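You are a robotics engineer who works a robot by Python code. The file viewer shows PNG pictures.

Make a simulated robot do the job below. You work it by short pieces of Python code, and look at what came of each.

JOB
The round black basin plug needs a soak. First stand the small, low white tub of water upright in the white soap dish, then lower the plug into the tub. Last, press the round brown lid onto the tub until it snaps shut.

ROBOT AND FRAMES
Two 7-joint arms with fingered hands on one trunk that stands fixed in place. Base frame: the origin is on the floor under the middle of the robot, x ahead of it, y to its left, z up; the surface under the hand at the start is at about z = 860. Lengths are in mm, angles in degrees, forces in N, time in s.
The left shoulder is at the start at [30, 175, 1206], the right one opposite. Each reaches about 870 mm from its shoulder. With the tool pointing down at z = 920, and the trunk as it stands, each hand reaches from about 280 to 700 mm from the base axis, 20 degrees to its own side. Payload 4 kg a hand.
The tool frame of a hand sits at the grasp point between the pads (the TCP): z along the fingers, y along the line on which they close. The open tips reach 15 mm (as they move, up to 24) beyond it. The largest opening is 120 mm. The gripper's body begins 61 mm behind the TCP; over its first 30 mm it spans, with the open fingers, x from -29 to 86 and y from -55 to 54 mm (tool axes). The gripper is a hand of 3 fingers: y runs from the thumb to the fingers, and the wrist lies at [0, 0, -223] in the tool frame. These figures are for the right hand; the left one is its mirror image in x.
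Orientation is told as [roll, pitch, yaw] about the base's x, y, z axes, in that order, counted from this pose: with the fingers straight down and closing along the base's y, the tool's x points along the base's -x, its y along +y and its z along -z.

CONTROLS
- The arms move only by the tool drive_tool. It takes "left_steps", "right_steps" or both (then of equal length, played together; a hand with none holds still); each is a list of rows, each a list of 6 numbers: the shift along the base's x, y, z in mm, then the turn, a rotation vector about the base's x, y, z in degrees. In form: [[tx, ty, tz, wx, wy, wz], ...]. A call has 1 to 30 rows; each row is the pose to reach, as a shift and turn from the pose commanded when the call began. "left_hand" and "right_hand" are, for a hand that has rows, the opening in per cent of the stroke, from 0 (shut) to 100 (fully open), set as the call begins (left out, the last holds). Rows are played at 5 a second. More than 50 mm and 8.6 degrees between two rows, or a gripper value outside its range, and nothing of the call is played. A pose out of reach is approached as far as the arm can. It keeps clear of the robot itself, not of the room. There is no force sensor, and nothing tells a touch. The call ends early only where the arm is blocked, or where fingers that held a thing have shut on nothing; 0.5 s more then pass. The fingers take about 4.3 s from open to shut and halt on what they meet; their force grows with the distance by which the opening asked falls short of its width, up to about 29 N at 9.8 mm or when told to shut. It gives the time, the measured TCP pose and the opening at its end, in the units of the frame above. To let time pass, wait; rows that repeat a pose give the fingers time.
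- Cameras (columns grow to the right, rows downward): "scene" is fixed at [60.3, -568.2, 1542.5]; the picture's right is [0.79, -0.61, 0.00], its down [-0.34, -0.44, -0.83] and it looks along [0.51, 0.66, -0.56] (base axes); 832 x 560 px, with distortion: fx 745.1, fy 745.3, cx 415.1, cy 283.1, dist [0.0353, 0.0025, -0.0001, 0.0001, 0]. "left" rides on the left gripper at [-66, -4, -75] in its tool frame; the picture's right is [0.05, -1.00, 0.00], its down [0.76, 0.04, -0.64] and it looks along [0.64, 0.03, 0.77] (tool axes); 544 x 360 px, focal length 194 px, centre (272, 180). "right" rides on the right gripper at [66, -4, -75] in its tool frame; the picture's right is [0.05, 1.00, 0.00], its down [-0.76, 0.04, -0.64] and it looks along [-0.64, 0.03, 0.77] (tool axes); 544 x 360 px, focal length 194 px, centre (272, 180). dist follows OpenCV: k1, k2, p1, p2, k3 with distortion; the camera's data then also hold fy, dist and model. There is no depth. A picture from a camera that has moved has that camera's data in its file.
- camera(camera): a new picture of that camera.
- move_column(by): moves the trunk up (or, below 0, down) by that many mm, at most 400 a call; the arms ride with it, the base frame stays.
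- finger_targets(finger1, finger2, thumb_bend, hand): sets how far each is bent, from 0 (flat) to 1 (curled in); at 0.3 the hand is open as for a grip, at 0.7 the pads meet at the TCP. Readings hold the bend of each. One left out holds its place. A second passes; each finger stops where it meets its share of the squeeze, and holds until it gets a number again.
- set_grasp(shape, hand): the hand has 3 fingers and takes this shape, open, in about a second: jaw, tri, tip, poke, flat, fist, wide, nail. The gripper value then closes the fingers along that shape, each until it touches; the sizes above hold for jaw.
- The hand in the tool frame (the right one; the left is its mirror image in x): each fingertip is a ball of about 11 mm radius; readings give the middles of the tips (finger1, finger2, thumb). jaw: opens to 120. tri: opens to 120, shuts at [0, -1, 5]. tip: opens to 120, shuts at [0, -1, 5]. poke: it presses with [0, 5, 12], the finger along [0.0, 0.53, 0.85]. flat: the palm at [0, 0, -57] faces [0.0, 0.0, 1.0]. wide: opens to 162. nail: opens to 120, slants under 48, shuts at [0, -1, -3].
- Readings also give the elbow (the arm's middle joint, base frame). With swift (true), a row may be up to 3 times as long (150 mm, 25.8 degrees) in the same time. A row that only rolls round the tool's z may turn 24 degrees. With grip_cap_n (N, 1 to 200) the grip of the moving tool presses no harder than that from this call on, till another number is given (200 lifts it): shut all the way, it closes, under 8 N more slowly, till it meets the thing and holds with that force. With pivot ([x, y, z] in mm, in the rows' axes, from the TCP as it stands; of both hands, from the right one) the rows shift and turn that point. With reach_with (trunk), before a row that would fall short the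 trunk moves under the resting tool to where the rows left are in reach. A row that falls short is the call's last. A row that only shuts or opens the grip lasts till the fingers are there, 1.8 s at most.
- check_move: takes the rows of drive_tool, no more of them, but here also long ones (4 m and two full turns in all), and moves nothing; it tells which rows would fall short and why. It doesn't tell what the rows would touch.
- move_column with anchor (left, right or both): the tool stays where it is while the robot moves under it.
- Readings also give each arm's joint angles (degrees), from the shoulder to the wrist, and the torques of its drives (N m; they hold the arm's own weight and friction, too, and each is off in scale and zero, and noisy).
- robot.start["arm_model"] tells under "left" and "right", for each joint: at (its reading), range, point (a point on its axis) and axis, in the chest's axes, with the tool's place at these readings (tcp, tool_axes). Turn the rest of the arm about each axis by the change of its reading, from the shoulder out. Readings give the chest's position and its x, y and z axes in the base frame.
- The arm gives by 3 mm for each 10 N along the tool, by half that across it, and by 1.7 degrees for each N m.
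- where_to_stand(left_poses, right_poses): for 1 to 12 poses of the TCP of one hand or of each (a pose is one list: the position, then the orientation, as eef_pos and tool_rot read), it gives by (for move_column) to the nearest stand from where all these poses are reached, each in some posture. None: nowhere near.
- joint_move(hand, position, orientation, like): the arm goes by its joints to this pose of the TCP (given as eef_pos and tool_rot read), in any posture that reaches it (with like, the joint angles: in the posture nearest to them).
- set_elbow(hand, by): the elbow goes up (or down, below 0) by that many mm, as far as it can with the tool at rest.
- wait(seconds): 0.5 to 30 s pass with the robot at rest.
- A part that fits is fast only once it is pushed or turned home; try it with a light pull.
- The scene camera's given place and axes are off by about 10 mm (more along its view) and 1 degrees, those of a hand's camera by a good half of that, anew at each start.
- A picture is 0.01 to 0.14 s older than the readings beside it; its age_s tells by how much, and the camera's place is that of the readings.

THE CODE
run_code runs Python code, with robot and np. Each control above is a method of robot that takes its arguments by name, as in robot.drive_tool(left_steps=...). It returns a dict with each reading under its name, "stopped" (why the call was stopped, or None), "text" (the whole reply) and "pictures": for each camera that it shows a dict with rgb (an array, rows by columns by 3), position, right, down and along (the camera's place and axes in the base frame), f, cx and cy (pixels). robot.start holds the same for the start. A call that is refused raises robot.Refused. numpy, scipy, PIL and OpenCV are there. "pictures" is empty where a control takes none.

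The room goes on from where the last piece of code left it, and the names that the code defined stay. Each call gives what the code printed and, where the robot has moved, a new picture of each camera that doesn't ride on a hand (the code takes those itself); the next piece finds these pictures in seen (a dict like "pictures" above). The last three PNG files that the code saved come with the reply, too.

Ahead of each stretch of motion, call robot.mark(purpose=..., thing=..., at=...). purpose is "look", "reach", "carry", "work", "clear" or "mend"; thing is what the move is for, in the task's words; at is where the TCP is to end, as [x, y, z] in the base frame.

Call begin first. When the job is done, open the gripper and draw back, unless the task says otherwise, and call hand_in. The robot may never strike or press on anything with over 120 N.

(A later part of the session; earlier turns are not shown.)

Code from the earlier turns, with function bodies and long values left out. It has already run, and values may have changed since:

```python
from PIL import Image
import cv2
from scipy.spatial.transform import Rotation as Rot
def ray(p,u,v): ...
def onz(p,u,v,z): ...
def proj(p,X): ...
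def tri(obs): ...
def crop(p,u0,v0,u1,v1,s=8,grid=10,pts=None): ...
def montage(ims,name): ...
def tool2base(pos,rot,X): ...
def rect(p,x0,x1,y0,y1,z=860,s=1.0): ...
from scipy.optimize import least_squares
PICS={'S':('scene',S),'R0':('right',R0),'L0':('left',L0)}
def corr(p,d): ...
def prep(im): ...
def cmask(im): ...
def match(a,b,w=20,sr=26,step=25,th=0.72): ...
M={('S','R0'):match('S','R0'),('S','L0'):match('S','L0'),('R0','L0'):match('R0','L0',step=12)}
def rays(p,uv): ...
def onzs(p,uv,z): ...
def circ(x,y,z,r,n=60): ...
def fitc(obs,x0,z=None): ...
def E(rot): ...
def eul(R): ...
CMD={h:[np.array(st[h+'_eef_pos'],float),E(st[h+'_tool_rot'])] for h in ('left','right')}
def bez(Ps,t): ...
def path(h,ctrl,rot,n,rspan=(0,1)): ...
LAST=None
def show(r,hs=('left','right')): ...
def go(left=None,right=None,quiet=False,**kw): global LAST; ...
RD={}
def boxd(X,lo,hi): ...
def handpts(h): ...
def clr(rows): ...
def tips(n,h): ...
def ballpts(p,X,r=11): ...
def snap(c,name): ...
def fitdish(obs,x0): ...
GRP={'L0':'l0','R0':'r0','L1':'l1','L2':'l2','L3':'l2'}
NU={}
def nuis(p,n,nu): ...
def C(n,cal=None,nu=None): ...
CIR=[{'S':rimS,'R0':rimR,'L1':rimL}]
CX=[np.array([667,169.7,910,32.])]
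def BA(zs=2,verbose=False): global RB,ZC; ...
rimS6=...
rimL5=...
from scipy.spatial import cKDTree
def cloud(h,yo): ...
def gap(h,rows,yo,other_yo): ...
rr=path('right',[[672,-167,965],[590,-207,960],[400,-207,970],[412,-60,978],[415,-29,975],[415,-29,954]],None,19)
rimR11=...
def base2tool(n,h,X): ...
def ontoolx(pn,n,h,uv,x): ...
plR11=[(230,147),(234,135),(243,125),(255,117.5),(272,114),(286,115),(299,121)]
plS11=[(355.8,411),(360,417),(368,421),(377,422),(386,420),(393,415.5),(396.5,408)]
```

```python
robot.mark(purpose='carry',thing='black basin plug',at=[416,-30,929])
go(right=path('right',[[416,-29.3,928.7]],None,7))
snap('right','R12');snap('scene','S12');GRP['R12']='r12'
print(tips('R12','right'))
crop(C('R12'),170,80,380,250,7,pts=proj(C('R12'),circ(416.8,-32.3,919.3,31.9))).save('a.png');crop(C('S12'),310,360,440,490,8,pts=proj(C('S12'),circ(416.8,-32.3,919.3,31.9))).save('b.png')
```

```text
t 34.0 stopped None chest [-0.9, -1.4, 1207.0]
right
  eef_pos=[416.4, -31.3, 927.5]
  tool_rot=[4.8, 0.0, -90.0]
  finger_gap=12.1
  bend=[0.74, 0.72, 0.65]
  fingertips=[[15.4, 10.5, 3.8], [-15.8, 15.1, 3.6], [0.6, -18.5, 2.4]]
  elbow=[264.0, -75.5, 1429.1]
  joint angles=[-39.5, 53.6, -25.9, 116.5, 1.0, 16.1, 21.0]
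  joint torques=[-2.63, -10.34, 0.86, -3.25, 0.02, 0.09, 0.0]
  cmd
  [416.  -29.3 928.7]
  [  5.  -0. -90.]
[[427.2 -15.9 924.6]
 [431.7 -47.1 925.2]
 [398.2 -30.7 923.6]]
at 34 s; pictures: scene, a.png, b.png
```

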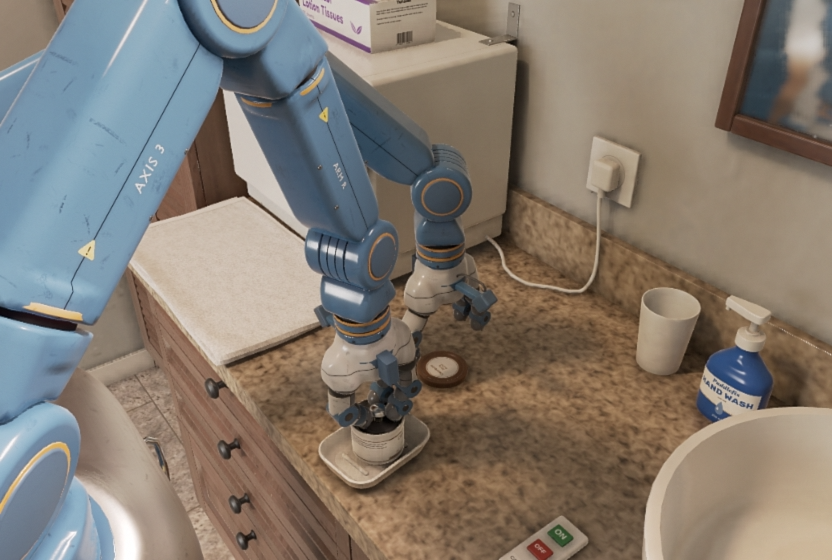

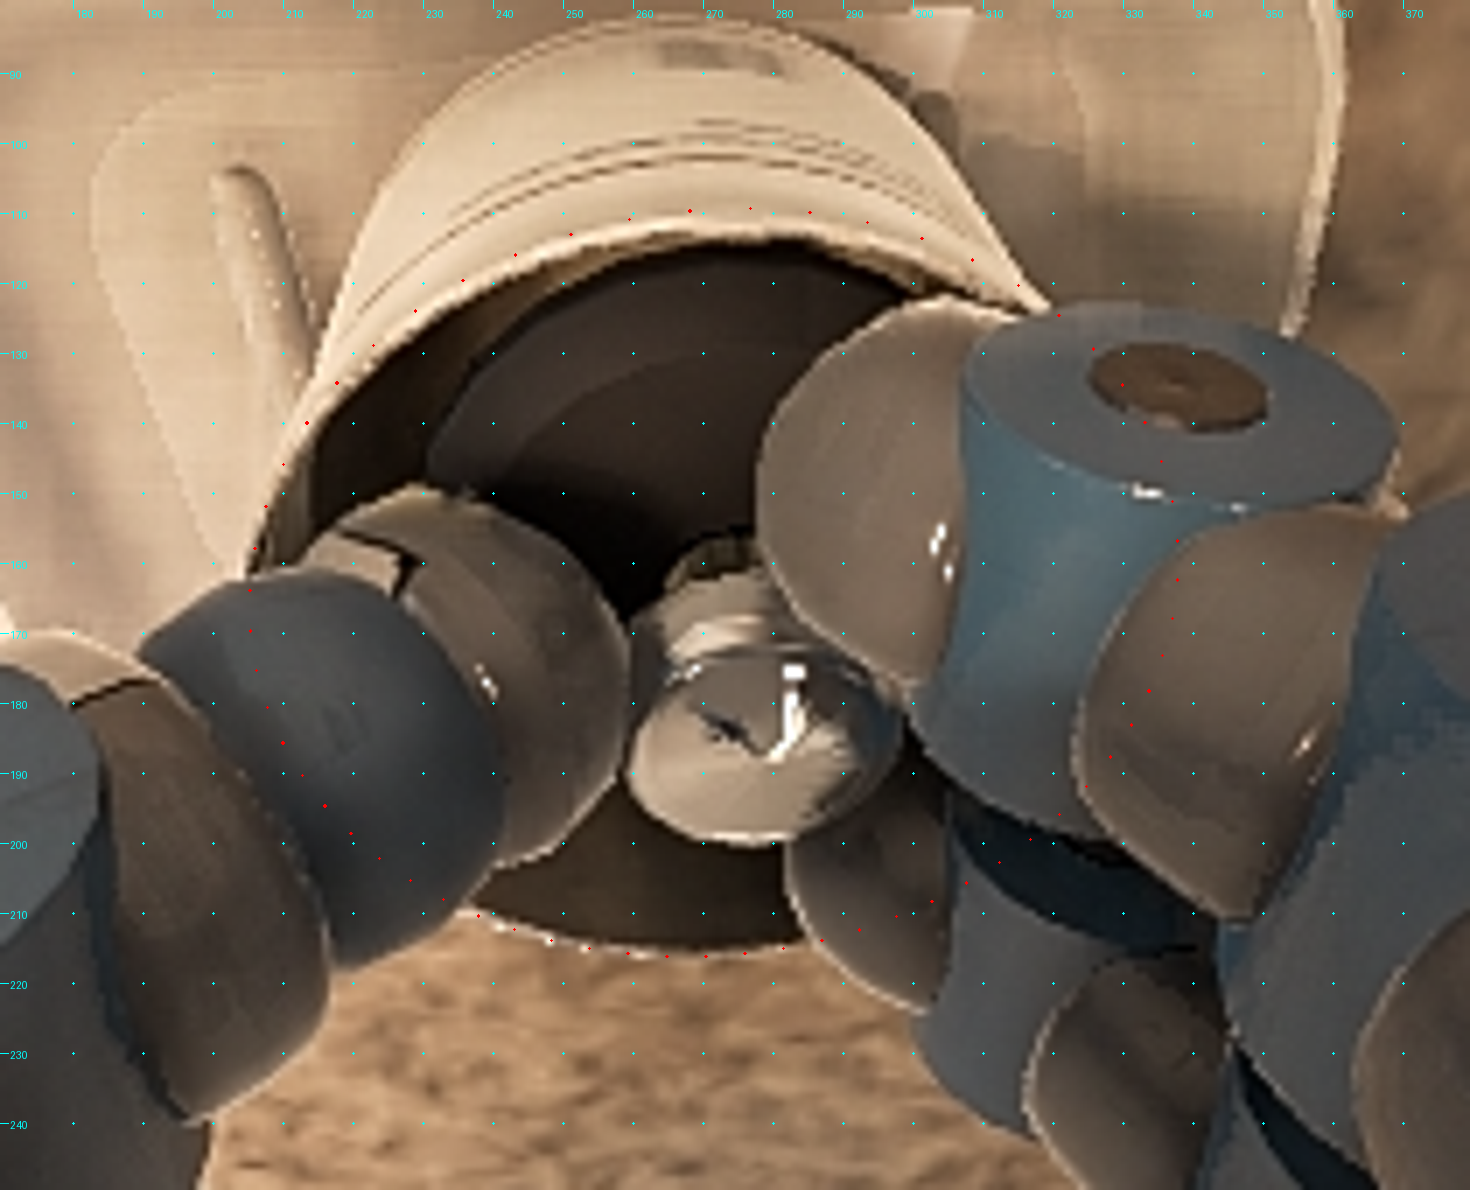

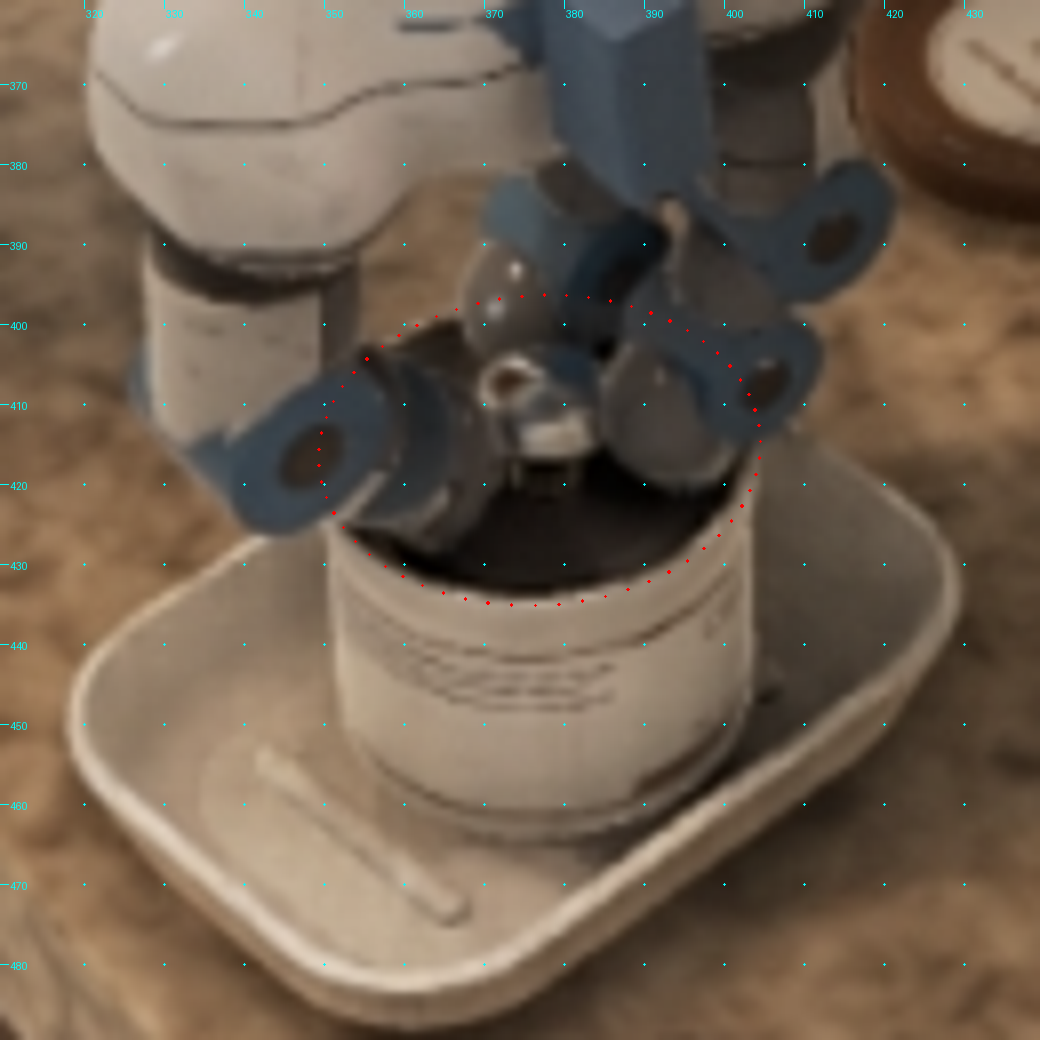

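```python
robot.mark(purpose='clear',thing='black basin plug',at=[470,-225,1060])
go(right=[[0,0,0.3,0,0,0],[0,0,1.5,0,0,0],[0,0,4,0,0,0]],right_hand=16)
snap('right','R13');snap('scene','S13');GRP['R13']='r13'
crop(C('R13'),170,80,380,250,7,pts=proj(C('R13'),circ(416.8,-32.3,919.3,31.9))).save('a.png');crop(C('S13'),310,360,440,490,8,pts=proj(C('S13'),circ(416.8,-32.3,919.3,31.9))).save('b.png')
```

```text
t 35.7 stopped None chest [-0.9, -1.4, 1207.0]
right
  eef_pos=[415.6, -30.1, 934.0]
  tool_rot=[4.9, 0.0, -90.0]
  finger_gap=20.7
  bend=[0.72, 0.65, 0.62]
  fingertips=[[14.7, 16.4, 3.3], [-14.6, 18.7, 3.8], [-0.3, -23.2, 2.8]]
  elbow=[261.3, -77.1, 1426.6]
  joint angles=[-39.7, 53.0, -26.1, 116.7, 0.9, 16.5, 21.0]
  joint torques=[-2.62, -9.56, 0.6, -2.97, 0.03, 0.22, 0.02]
  cmd
  [416.  -29.3 932.7]
  [  5.  -0. -90.]
at 36 s; pictures: scene, a.png, b.png
```

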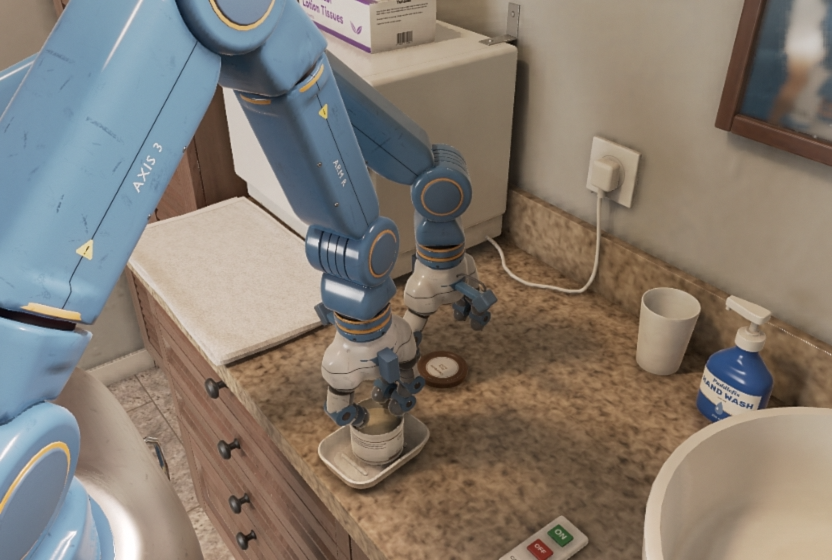

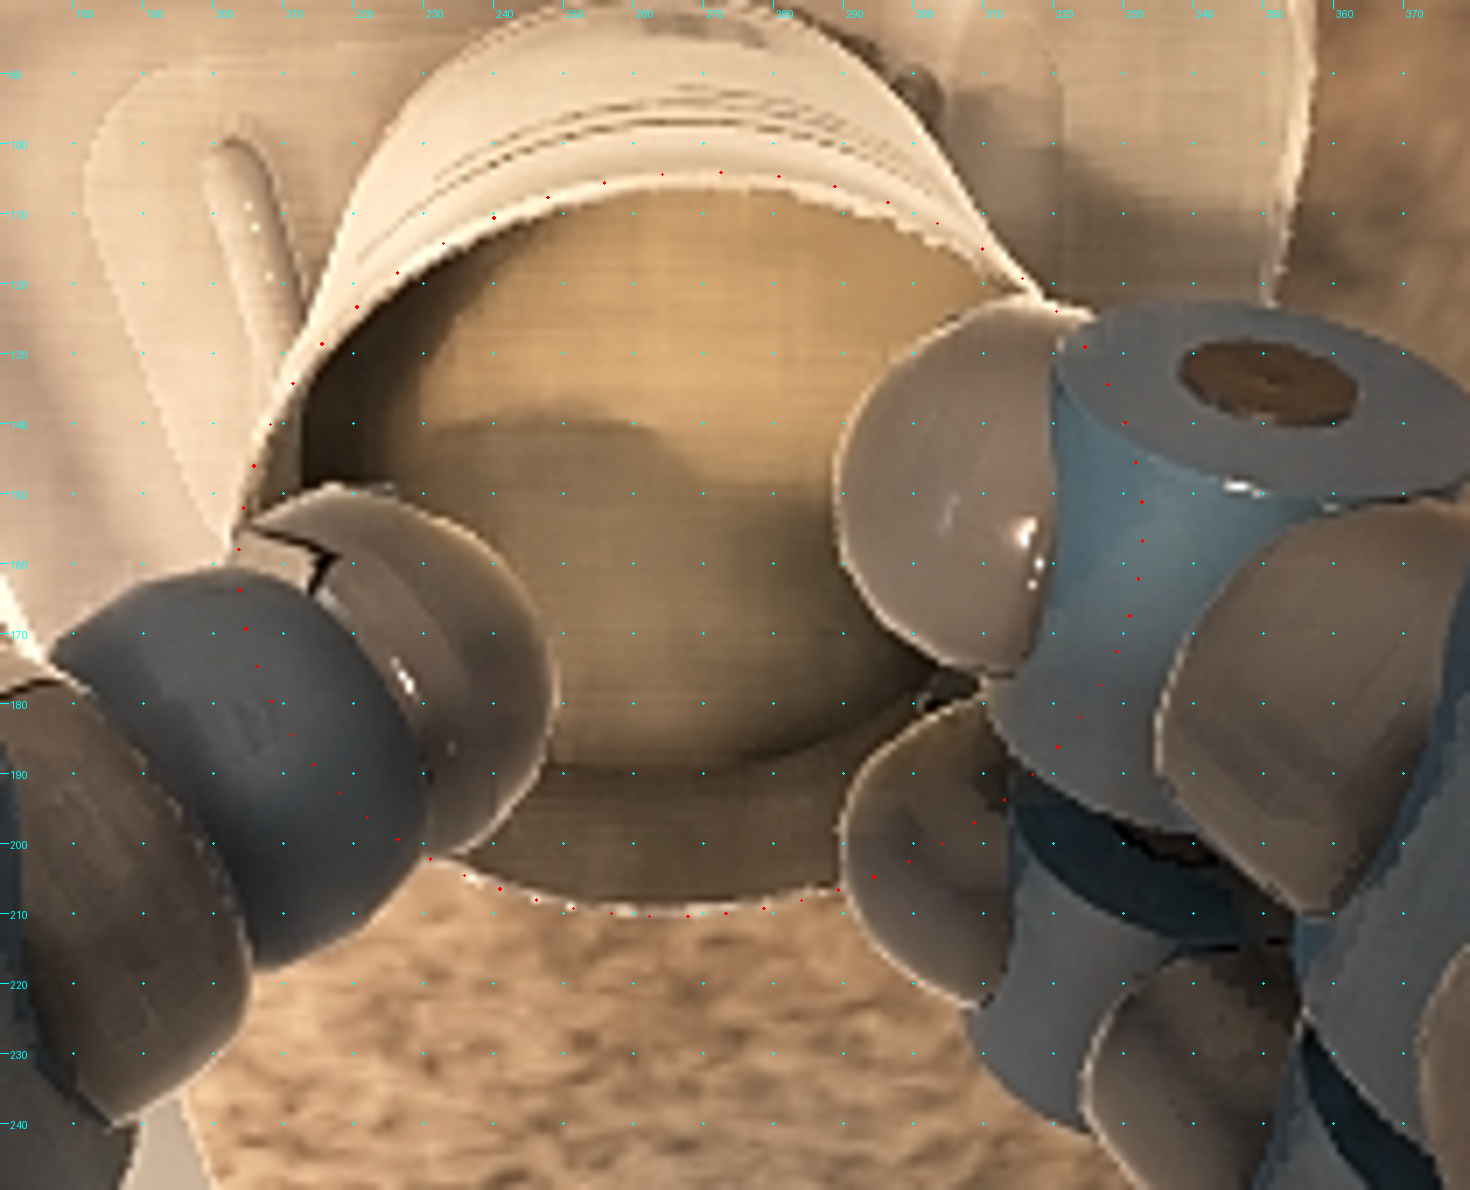

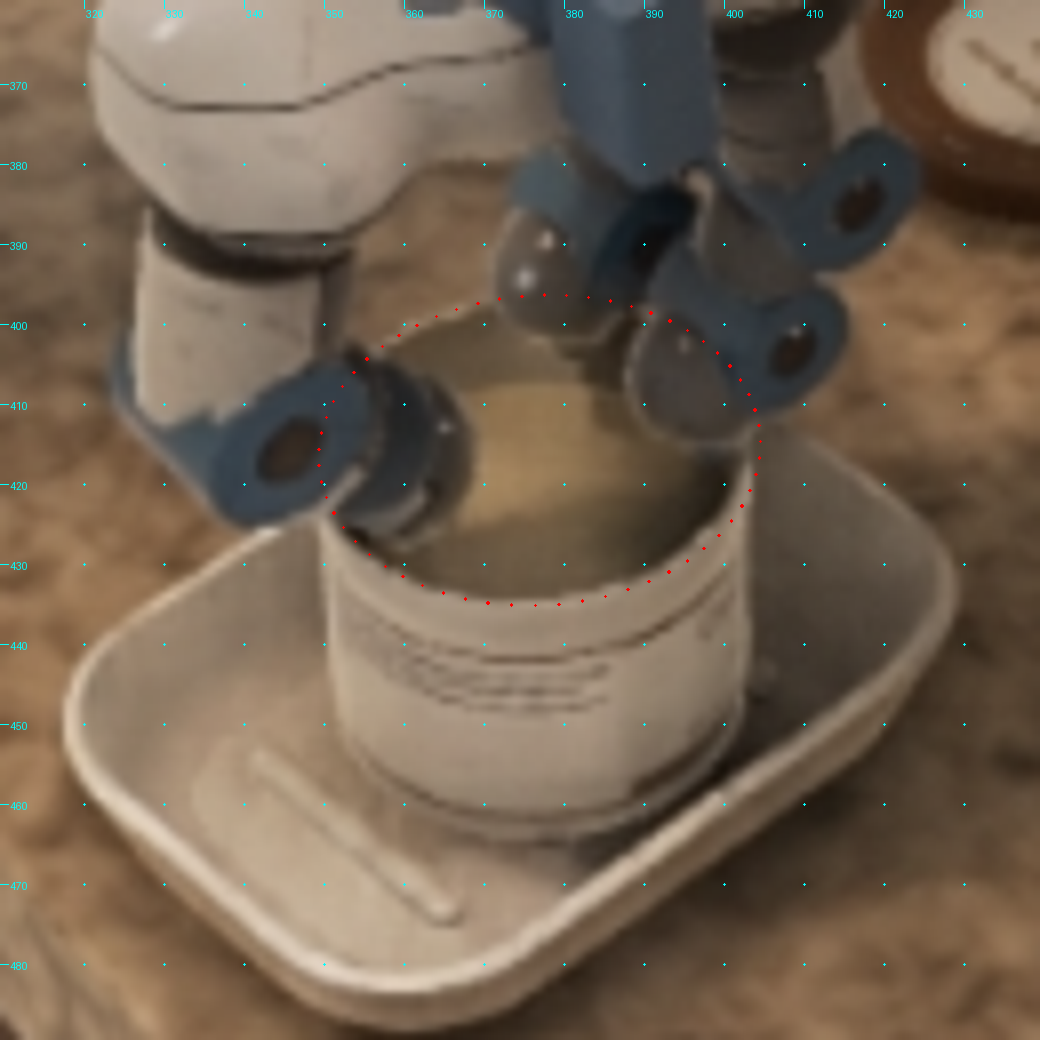

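```python
robot.mark(purpose='clear',thing='black basin plug',at=[465,-230,1060])
go(right=[[0,0,5,0,0,0],[0,-1,15,0,0,0],[0,-5,27,0,0,0]],quiet=True)
rr=path('right',[[412,-100,1020],[440,-200,1050],[465,-230,1060]],[0,0,-80],12)
print(gap('right',rr,66,76))
go(right=rr,right_hand=80)
snap('scene','S14');snap('left','L14');GRP['L14']='l14';show(LAST,['left'])
crop(C('S14'),310,380,440,500,9,pts=proj(C('S14'),circ(416.8,-32.3,919.3,31.9))).save('b.png')
crop(C('L14'),210,70,340,190,9).save('a.png')
crop(C('S14'),380,290,510,400,9,pts=ballpts(C('S14'),tips('S14','left'))).save('c.png')
```

```text
[ 13.2  15.5  24.5  40.7  63.5  69.6  79.8  94.1 108.5 120.4 127.7 130. ]
t 39.5 stopped None chest [-0.9, -1.5, 1207.0]
right
  eef_pos=[466.4, -230.9, 1060.7]
  tool_rot=[0.1, 0.1, -80.2]
  finger_gap=97.5
  bend=[0.38, 0.38, 0.38]
  fingertips=[[14.8, 58.0, 5.1], [-15.2, 57.7, 5.1], [0.4, -59.7, 4.4]]
  elbow=[221.8, -226.6, 1476.6]
  joint angles=[-18.6, 30.7, -28.4, 105.6, -8.2, 44.9, -10.3]
  joint torques=[-2.65, -7.74, 1.9, -5.0, 0.0, 0.12, 0.06]
  cmd
  [ 465. -230. 1060.]
  [  0.   0. -80.]
t 39.5 stopped None chest [-0.9, -1.5, 1207.0]
left
  eef_pos=[567.4, 36.2, 925.4]
  tool_rot=[2.0, 0.0, -82.9]
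  finger_gap=86.8
  bend=[0.41, 0.41, 0.41]
  fingertips=[[-15.5, 54.2, 4.9], [14.1, 54.4, 5.4], [0.1, -55.6, 3.3]]
  elbow=[342.6, 158.0, 1331.1]
  joint angles=[-10.4, 64.6, 2.5, 75.5, -31.9, 46.7, 41.9]
  joint torques=[-7.36, -17.66, 3.24, -3.99, -0.04, 0.02, -0.04]
  cmd
  [568.5  35.  925. ]
  [  2.   0. -83.]
at 40 s; pictures: scene, b.png, a.png, c.png
```

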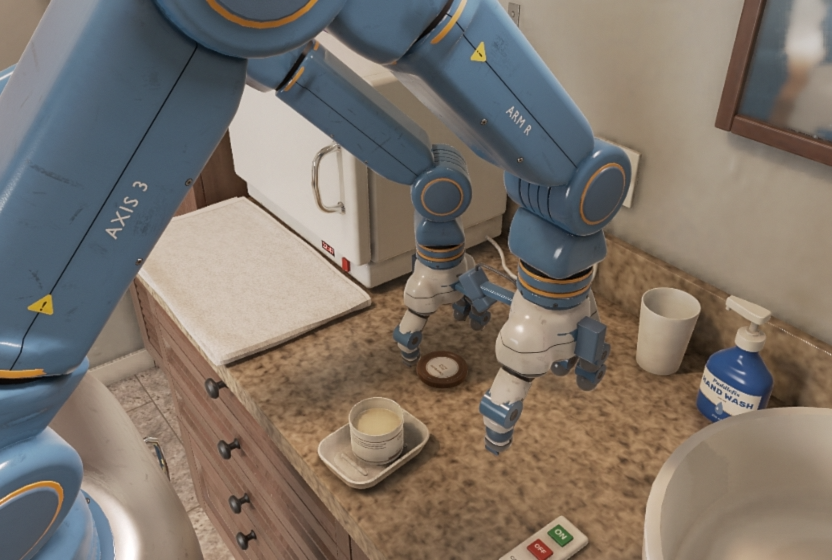

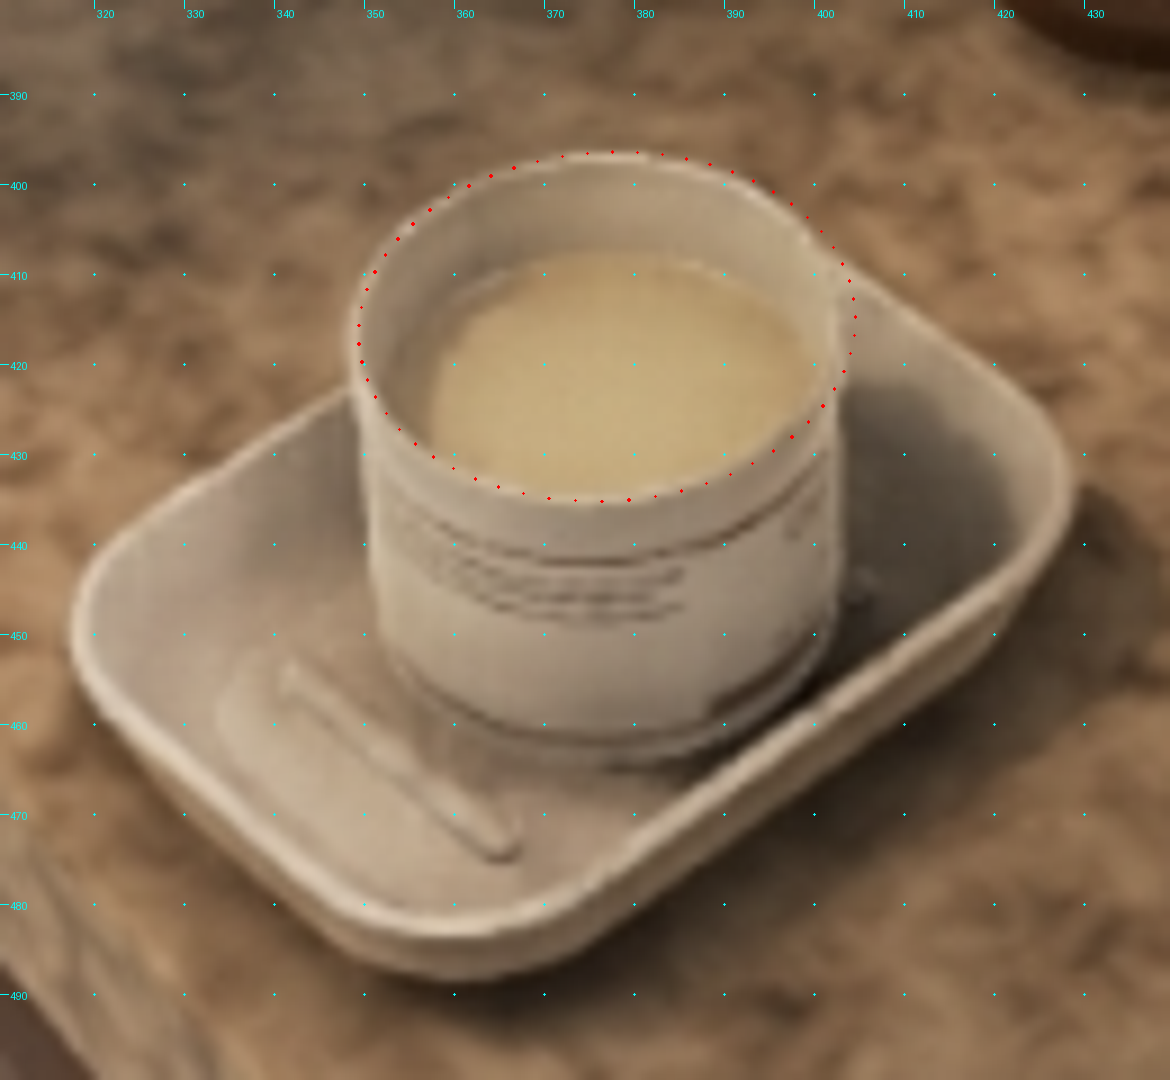

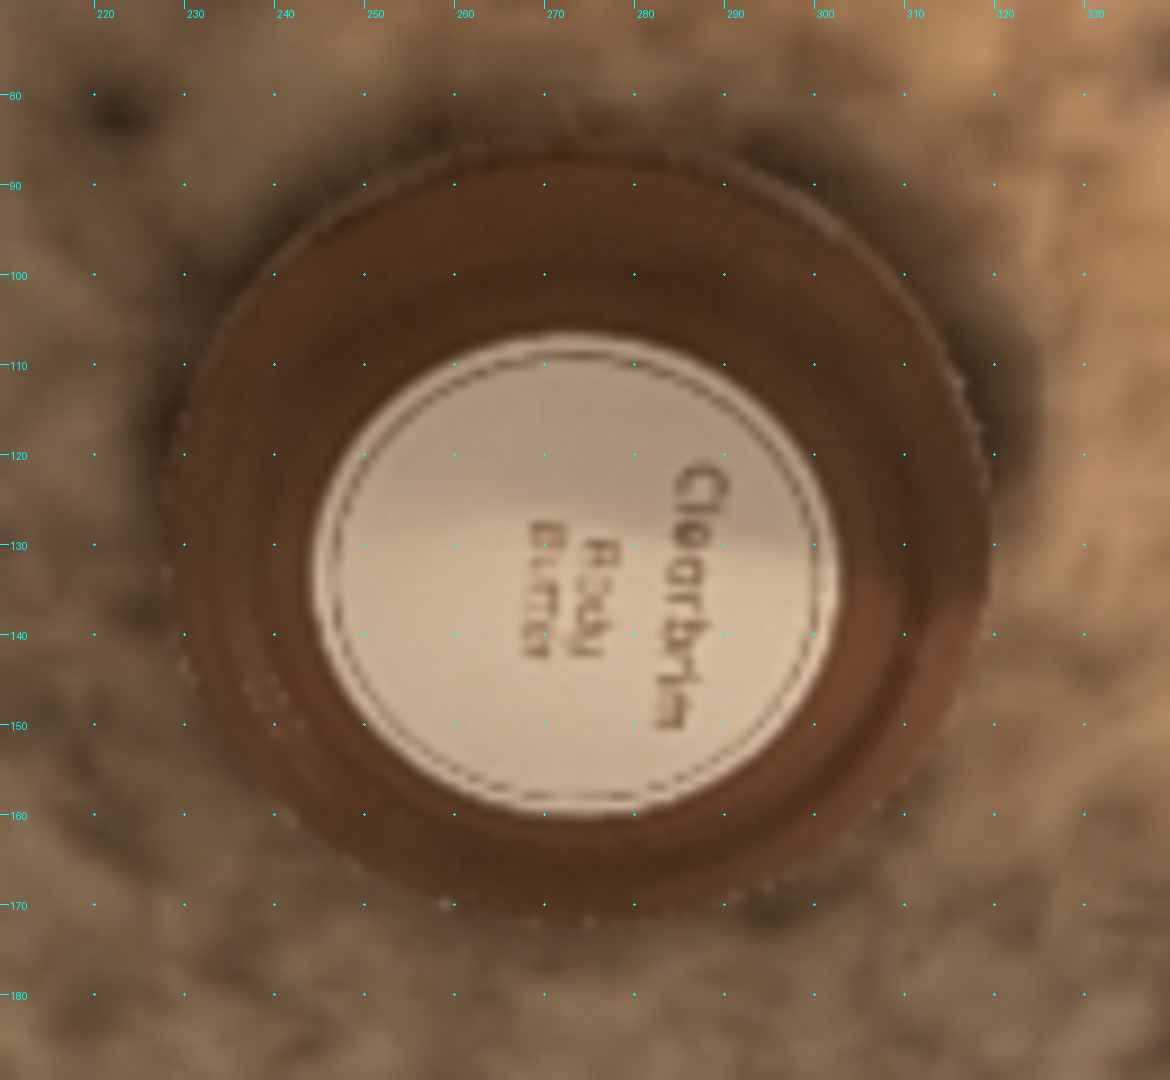

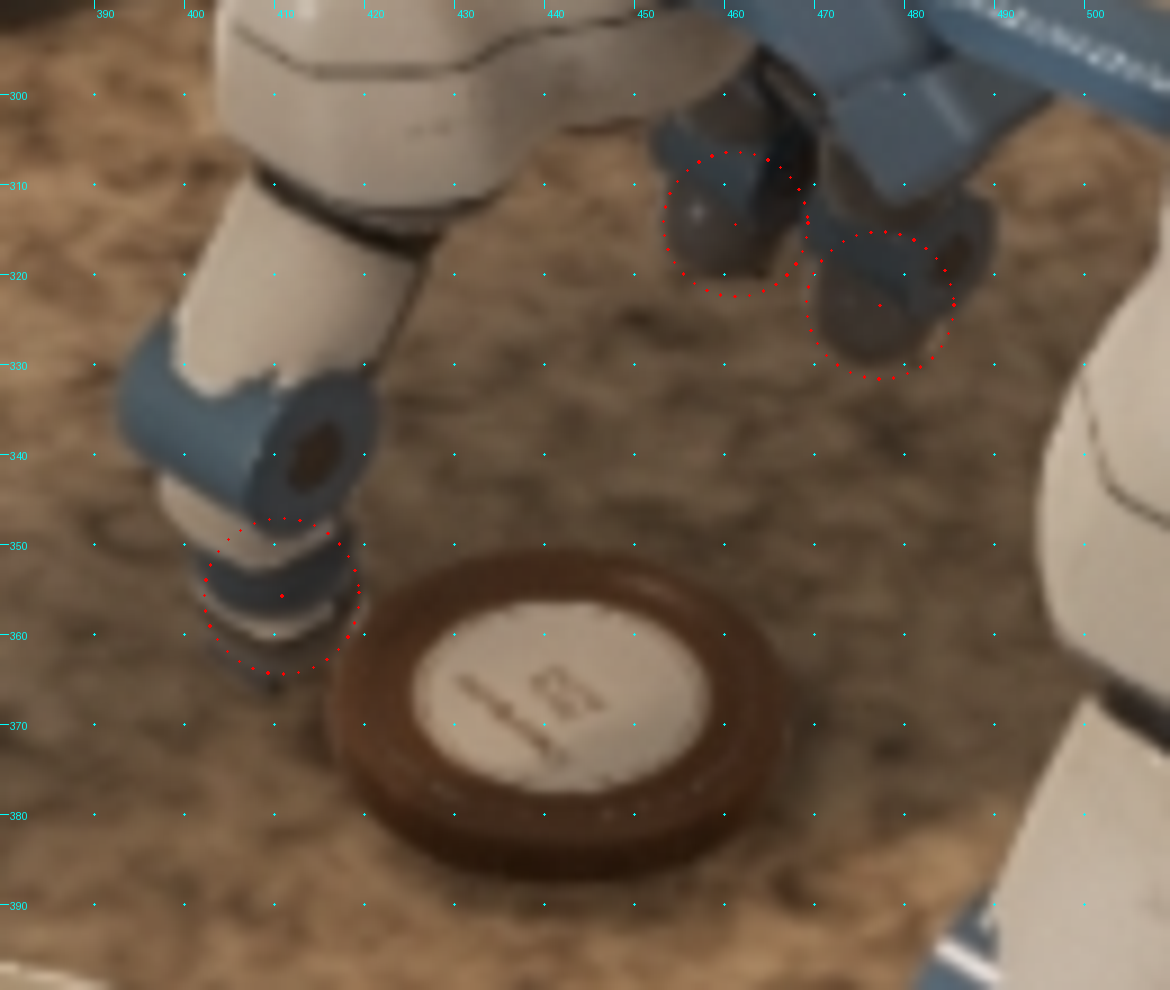

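```python
from scipy.ndimage import map_coordinates
def edgepts(n,c,w=2.5,sign=-1,angs=None,ch=2,minc=12):
    p=C(n);g=cv2.GaussianBlur(p['rgb'][...,ch].astype(np.float32),(0,0),0.6);out=[]
    for a in (np.radians(np.arange(0,360,15)) if angs is None else np.radians(angs)):
        rs=c[3]+np.linspace(-w,w,61);uv=proj(p,np.stack([c[0]+rs*np.cos(a),c[1]+rs*np.sin(a),np.full(61,c[2])],1))
        v=map_coordinates(g,[uv[:,1],uv[:,0]],order=3);d=sign*np.gradient(v);k=d.argmax()
        if 2<k<58 and np.ptp(v)>minc: out.append(tuple(uv[k]))
    return out
M['S14','L14']=match('S14','L14',step=16,sr=8);M['R0','L14']=match('R0','L14',step=16,sr=8)
BA()
lab={n:edgepts(n,[568.6,35,869.6,22.6]) for n in('S','R0','L6','L14')}
print({n:len(v) for n,v in lab.items()},fitc(lab,[568,35,869,22.]))
for n in lab:print(n,fitc({n:lab[n]},[568,35,869,22.],z=869.5))
for z in (866,868,870):print(z,fitc({'L14':[(227.7,128),(231,146),(242,161),(258,170),(274,172),(292,169),(307,159),(317,144),(319.8,128)]},[568,35,869,35.],z=z))
print('bottom',fitc({'S':[(420,378),(428,384),(441.5,387.3),(455,384.8),(463,379)],'L14':[(243,95.5),(258,87),(273,84.7),(290,87),(303,94.5)]},[568,35,861,35.]))
print('tcp',np.array(RD['L14']['left_eef_pos'])+NU['l14'][:3])
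```

```text
{'scene': array([ 3.91,  9.23, 16.61,  0.15, -0.58, -0.31]), 'right': array([-0.01, -0.23, 13.63,  0.04, -0.42,  0.41]), 'left': array([-0.65,  0.02, -4.67,  0.13, -0.1 ,  0.38])} ZC 861.164029664529 RB 10.828362071027302 
sd [1.   0.55 1.02 0.03 0.06 0.04 0.24 0.27 0.42 0.07 0.08 0.08 0.25 0.29
 0.41 0.06 0.07 0.07 0.43 0.16] 
 {'l0': array([-0.06,  0.37,  0.21,  0.11,  0.06, -0.05]), 'l1': array([0.3 , 1.42, 0.19, 0.05, 0.12, 0.01]), 'l2': array([ 0.5 , -0.27, -1.03,  0.03,  0.05, -0.01]), 'r0': array([-0.85,  1.36, -1.12, -0.  ,  0.03, -0.09]), 'l4': array([ 0.18,  0.07,  0.12, -0.02, -0.03,  0.06]), 'l5': array([ 0.13, -0.2 ,  0.28, -0.02, -0.04, -0.01]), 'l6': array([-0.42, -1.98, -0.49, -0.04, -0.07,  0.04]), 'r7': array([ 0.55,  0.2 ,  0.51,  0.01, -0.09,  0.06]), 'r8': array([-0.26,  0.22,  0.16, -0.03,  0.03, -0.01]), 'r11': array([ 0.67, -1.07,  1.27, -0.02,  0.04, -0.  ]), 'r9': array([-0., -0.,  0., -0., -0., -0.]), 'l14': array([-0.78, -0.08, -0.12, -0.08,  0.09, -0.08]), 'r12': array([-0., -0.,  0., -0., -0., -0.]), 'r13': array([-0., -0.,  0., -0.,  0.,  0.])} 
 [array([667.17, 171.27, 910.31,  31.96]), array([417.57, -35.8 , 945.64,  31.18]), array([ 674.89, -165.83,  863.78,   24.27]), array([416.89, -32.28, 919.31,  31.88])]
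{'S': 24, 'R0': 24, 'L6': 24, 'L14': 24} (array([569.5,  35.6, 868.8,  22.2]), np.float64(0.64))
S (array([ 569. ,   34.8, 1908. ,   22.2]), np.float64(0.33))
R0 (array([569.4,  35.2, 869. ,  22.2]), np.float64(0.58))
L6 (array([569.4,  35.3, 869. ,  22.1]), np.float64(0.14))
L14 (array([ 569.4,   35.3, 1908. ,   22.1]), np.float64(0.28))
866 (array([569.6,  37.3, 873.1,  35.6]), np.float64(0.39))
868 (array([569.6,  36.3, 875.1,  35.1]), np.float64(0.38))
870 (array([569.6,  35.3, 869.3,  34.6]), np.float64(0.38))
bottom (array([568.9,  34.6, 863.4,  34. ]), np.float64(0.88))
tcp [566.6  36.1 925.3]
at 40 s; pictures: none, as the robot has not moved
```

```python
robot.mark(purpose='reach',thing='round brown lid',at=[569.3,35.3,876])
go(left=path('left',[[569.5,35.3,895],[569.5,35.3,875.6]],[0.7,0,-83],7),left_hand=66)
snap('scene','S15');snap('left','L15');GRP['L15']='l15'
print(tips('L15','left'))
crop(C('L15'),160,90,410,250,6).save('a.png')
crop(C('S15'),380,320,510,410,9).save('b.png')
```

```text
t 41.2 stopped None chest [-0.1, 0.1, 1205.4]
left
  eef_pos=[568.1, 34.8, 876.9]
  tool_rot=[0.8, -0.2, -82.9]
  finger_gap=79.5
  bend=[0.44, 0.44, 0.44]
  fingertips=[[-15.1, 50.0, 4.5], [15.1, 50.1, 5.0], [0.5, -52.8, 3.4]]
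  elbow=[354.0, 157.3, 1288.0]
  joint angles=[-7.8, 71.4, 3.9, 70.6, -33.6, 45.8, 41.6]
  joint torques=[-6.48, -16.89, 3.07, -3.45, -0.07, 0.04, -0.08]
  cmd
  [569.5  35.3 875.6]
  [  0.7   0.  -83. ]
[[619.6  26.  873.2]
 [616.   56.  872.5]
 [515.7  28.8 872.8]]
at 41 s; pictures: scene, a.png, b.png
```

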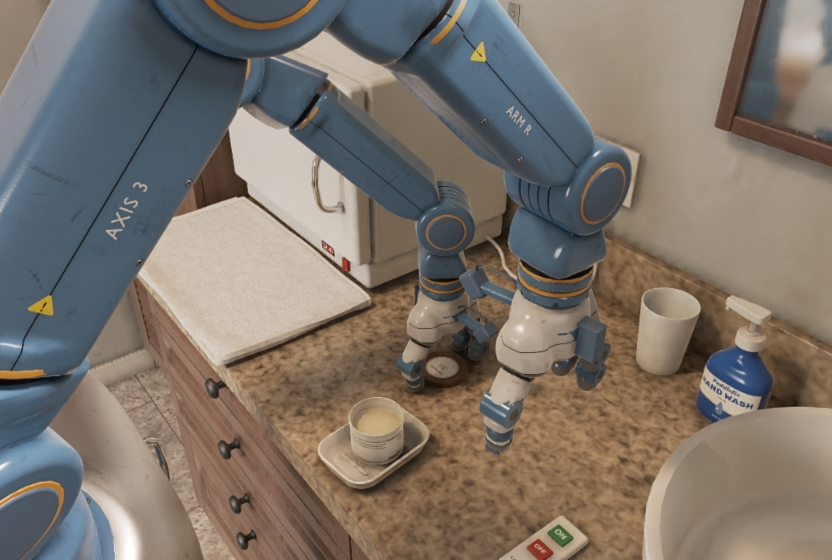

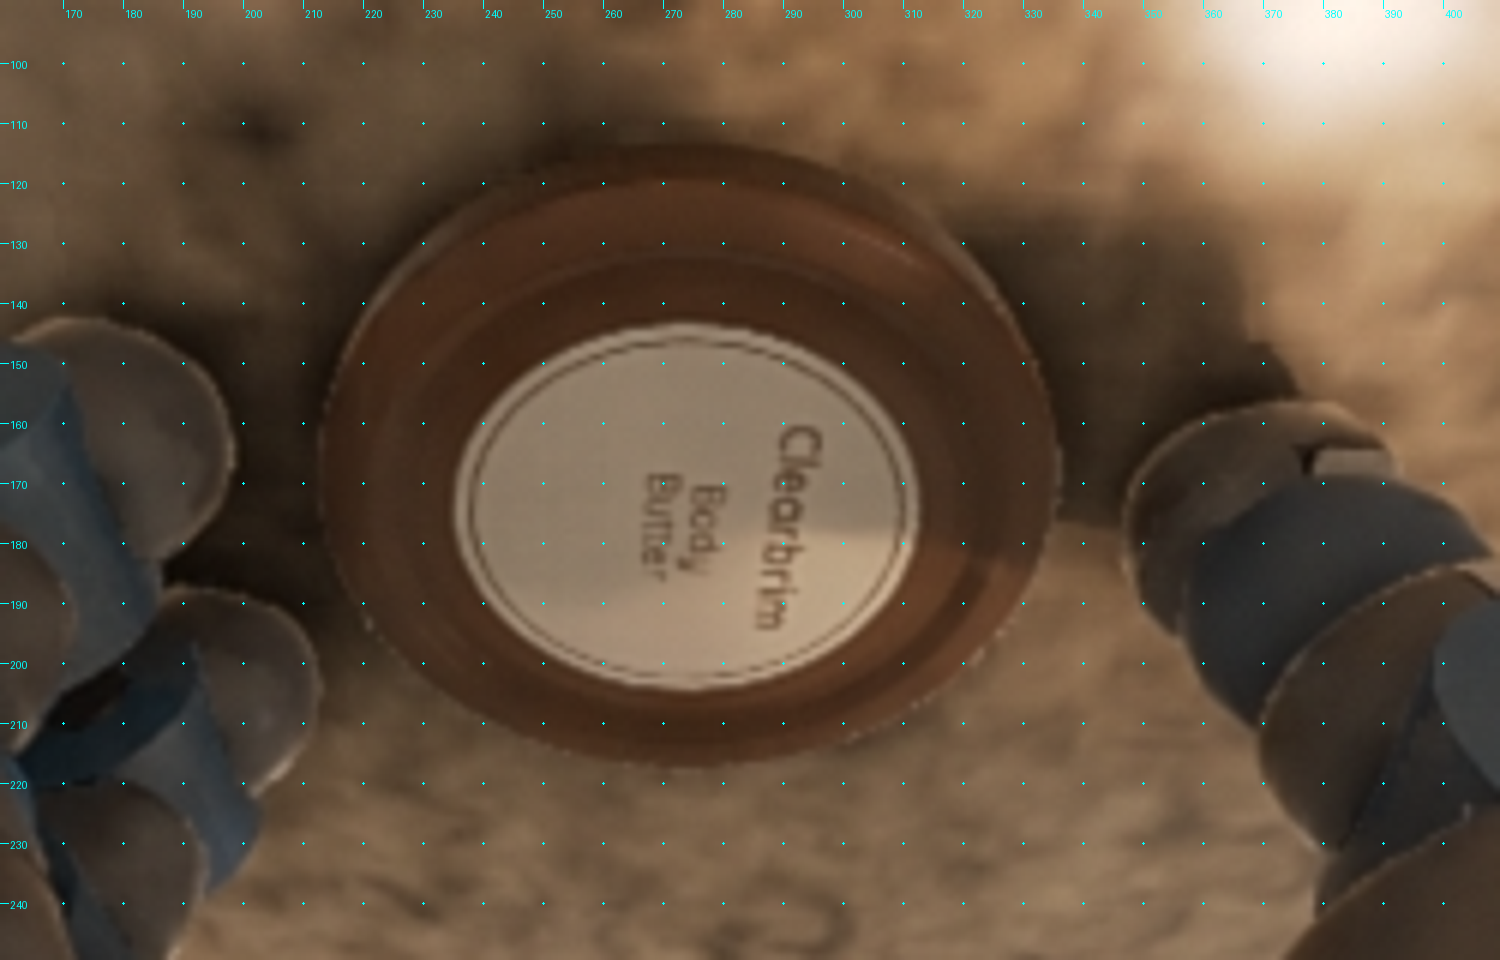

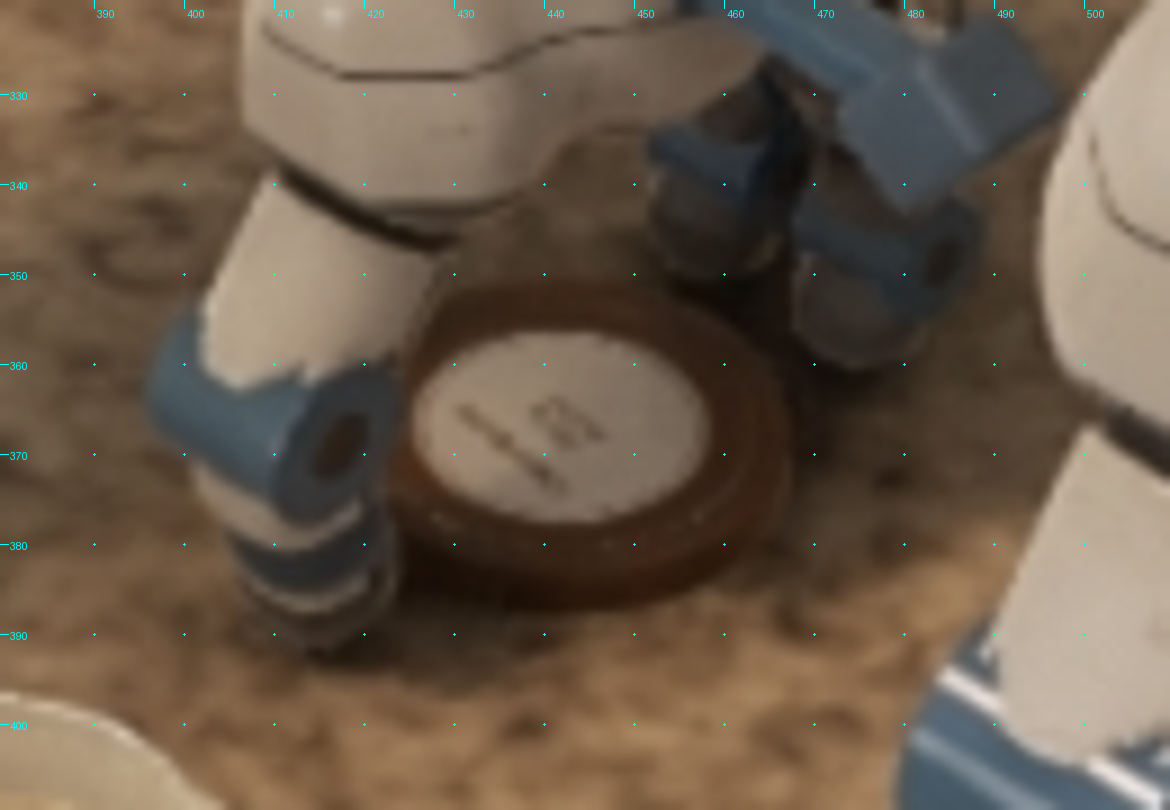

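```python
def fitlabel(n,c0,r=22.15):
    c=np.array(list(c0)+[r],float)
    for it in range(3):
        uv=edgepts(n,c,w=3 if it==0 else 1.0,angs=np.arange(0,360,10),minc=25)
        def f(x): return np.linalg.norm(onzs(C(n),uv,x[2])[:,:2]-x[:2],axis=1)-r
        s=least_squares(f,c[:3],loss='soft_l1',f_scale=.2);c[:3]=s.x
    return c[:3],len(uv),np.std(s.fun).round(2)
x=fitlabel('L15',[569.4,35.4,869]);print(x,base2tool('L15','left',x[0]))
robot.mark(purpose='reach',thing='round brown lid',at=[569.3,35.3,876])
go(left=[[0,0,-0.6,0,0,0]]*3,left_hand=0,grip_cap_n=8)
snap('scene','S16');snap('left','L16');GRP['L16']='l16'
print(tips('L16','left'))
x=fitlabel('L16',[569.4,35.4,869]);print(x,base2tool('L16','left',x[0]))
crop(C('L16'),160,90,410,250,6).save('a.png')
crop(C('S16'),380,320,510,410,9).save('b.png')
```

```text
(array([569.6,  35. , 870. ]), 36, np.float64(0.06)) [0.  1.4 6.9]
t 43.0 stopped None chest [-0.4, -0.0, 1205.4]
left
  eef_pos=[568.7, 34.9, 876.3]
  tool_rot=[0.5, -0.2, -82.9]
  finger_gap=62.9
  bend=[0.5, 0.5, 0.48]
  fingertips=[[-15.6, 39.8, 5.4], [16.3, 40.9, 4.7], [0.7, -45.5, 3.3]]
  elbow=[354.0, 157.3, 1288.0]
  joint angles=[-7.8, 71.5, 4.0, 70.5, -33.5, 46.1, 41.4]
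  joint torques=[-6.9, -17.06, 2.81, -3.37, -0.18, -0.27, 0.0]
  cmd
  [569.5  35.3 875. ]
  [  0.7   0.  -83. ]
[[610.2  24.3 871.3]
 [607.3  56.1 871.9]
 [523.5  30.  872.6]]
(array([568.1,  36.6, 868.7]), 36, np.float64(0.04)) [ 1.8 -0.5  7.6]
at 43 s; pictures: scene, a.png, b.png
```

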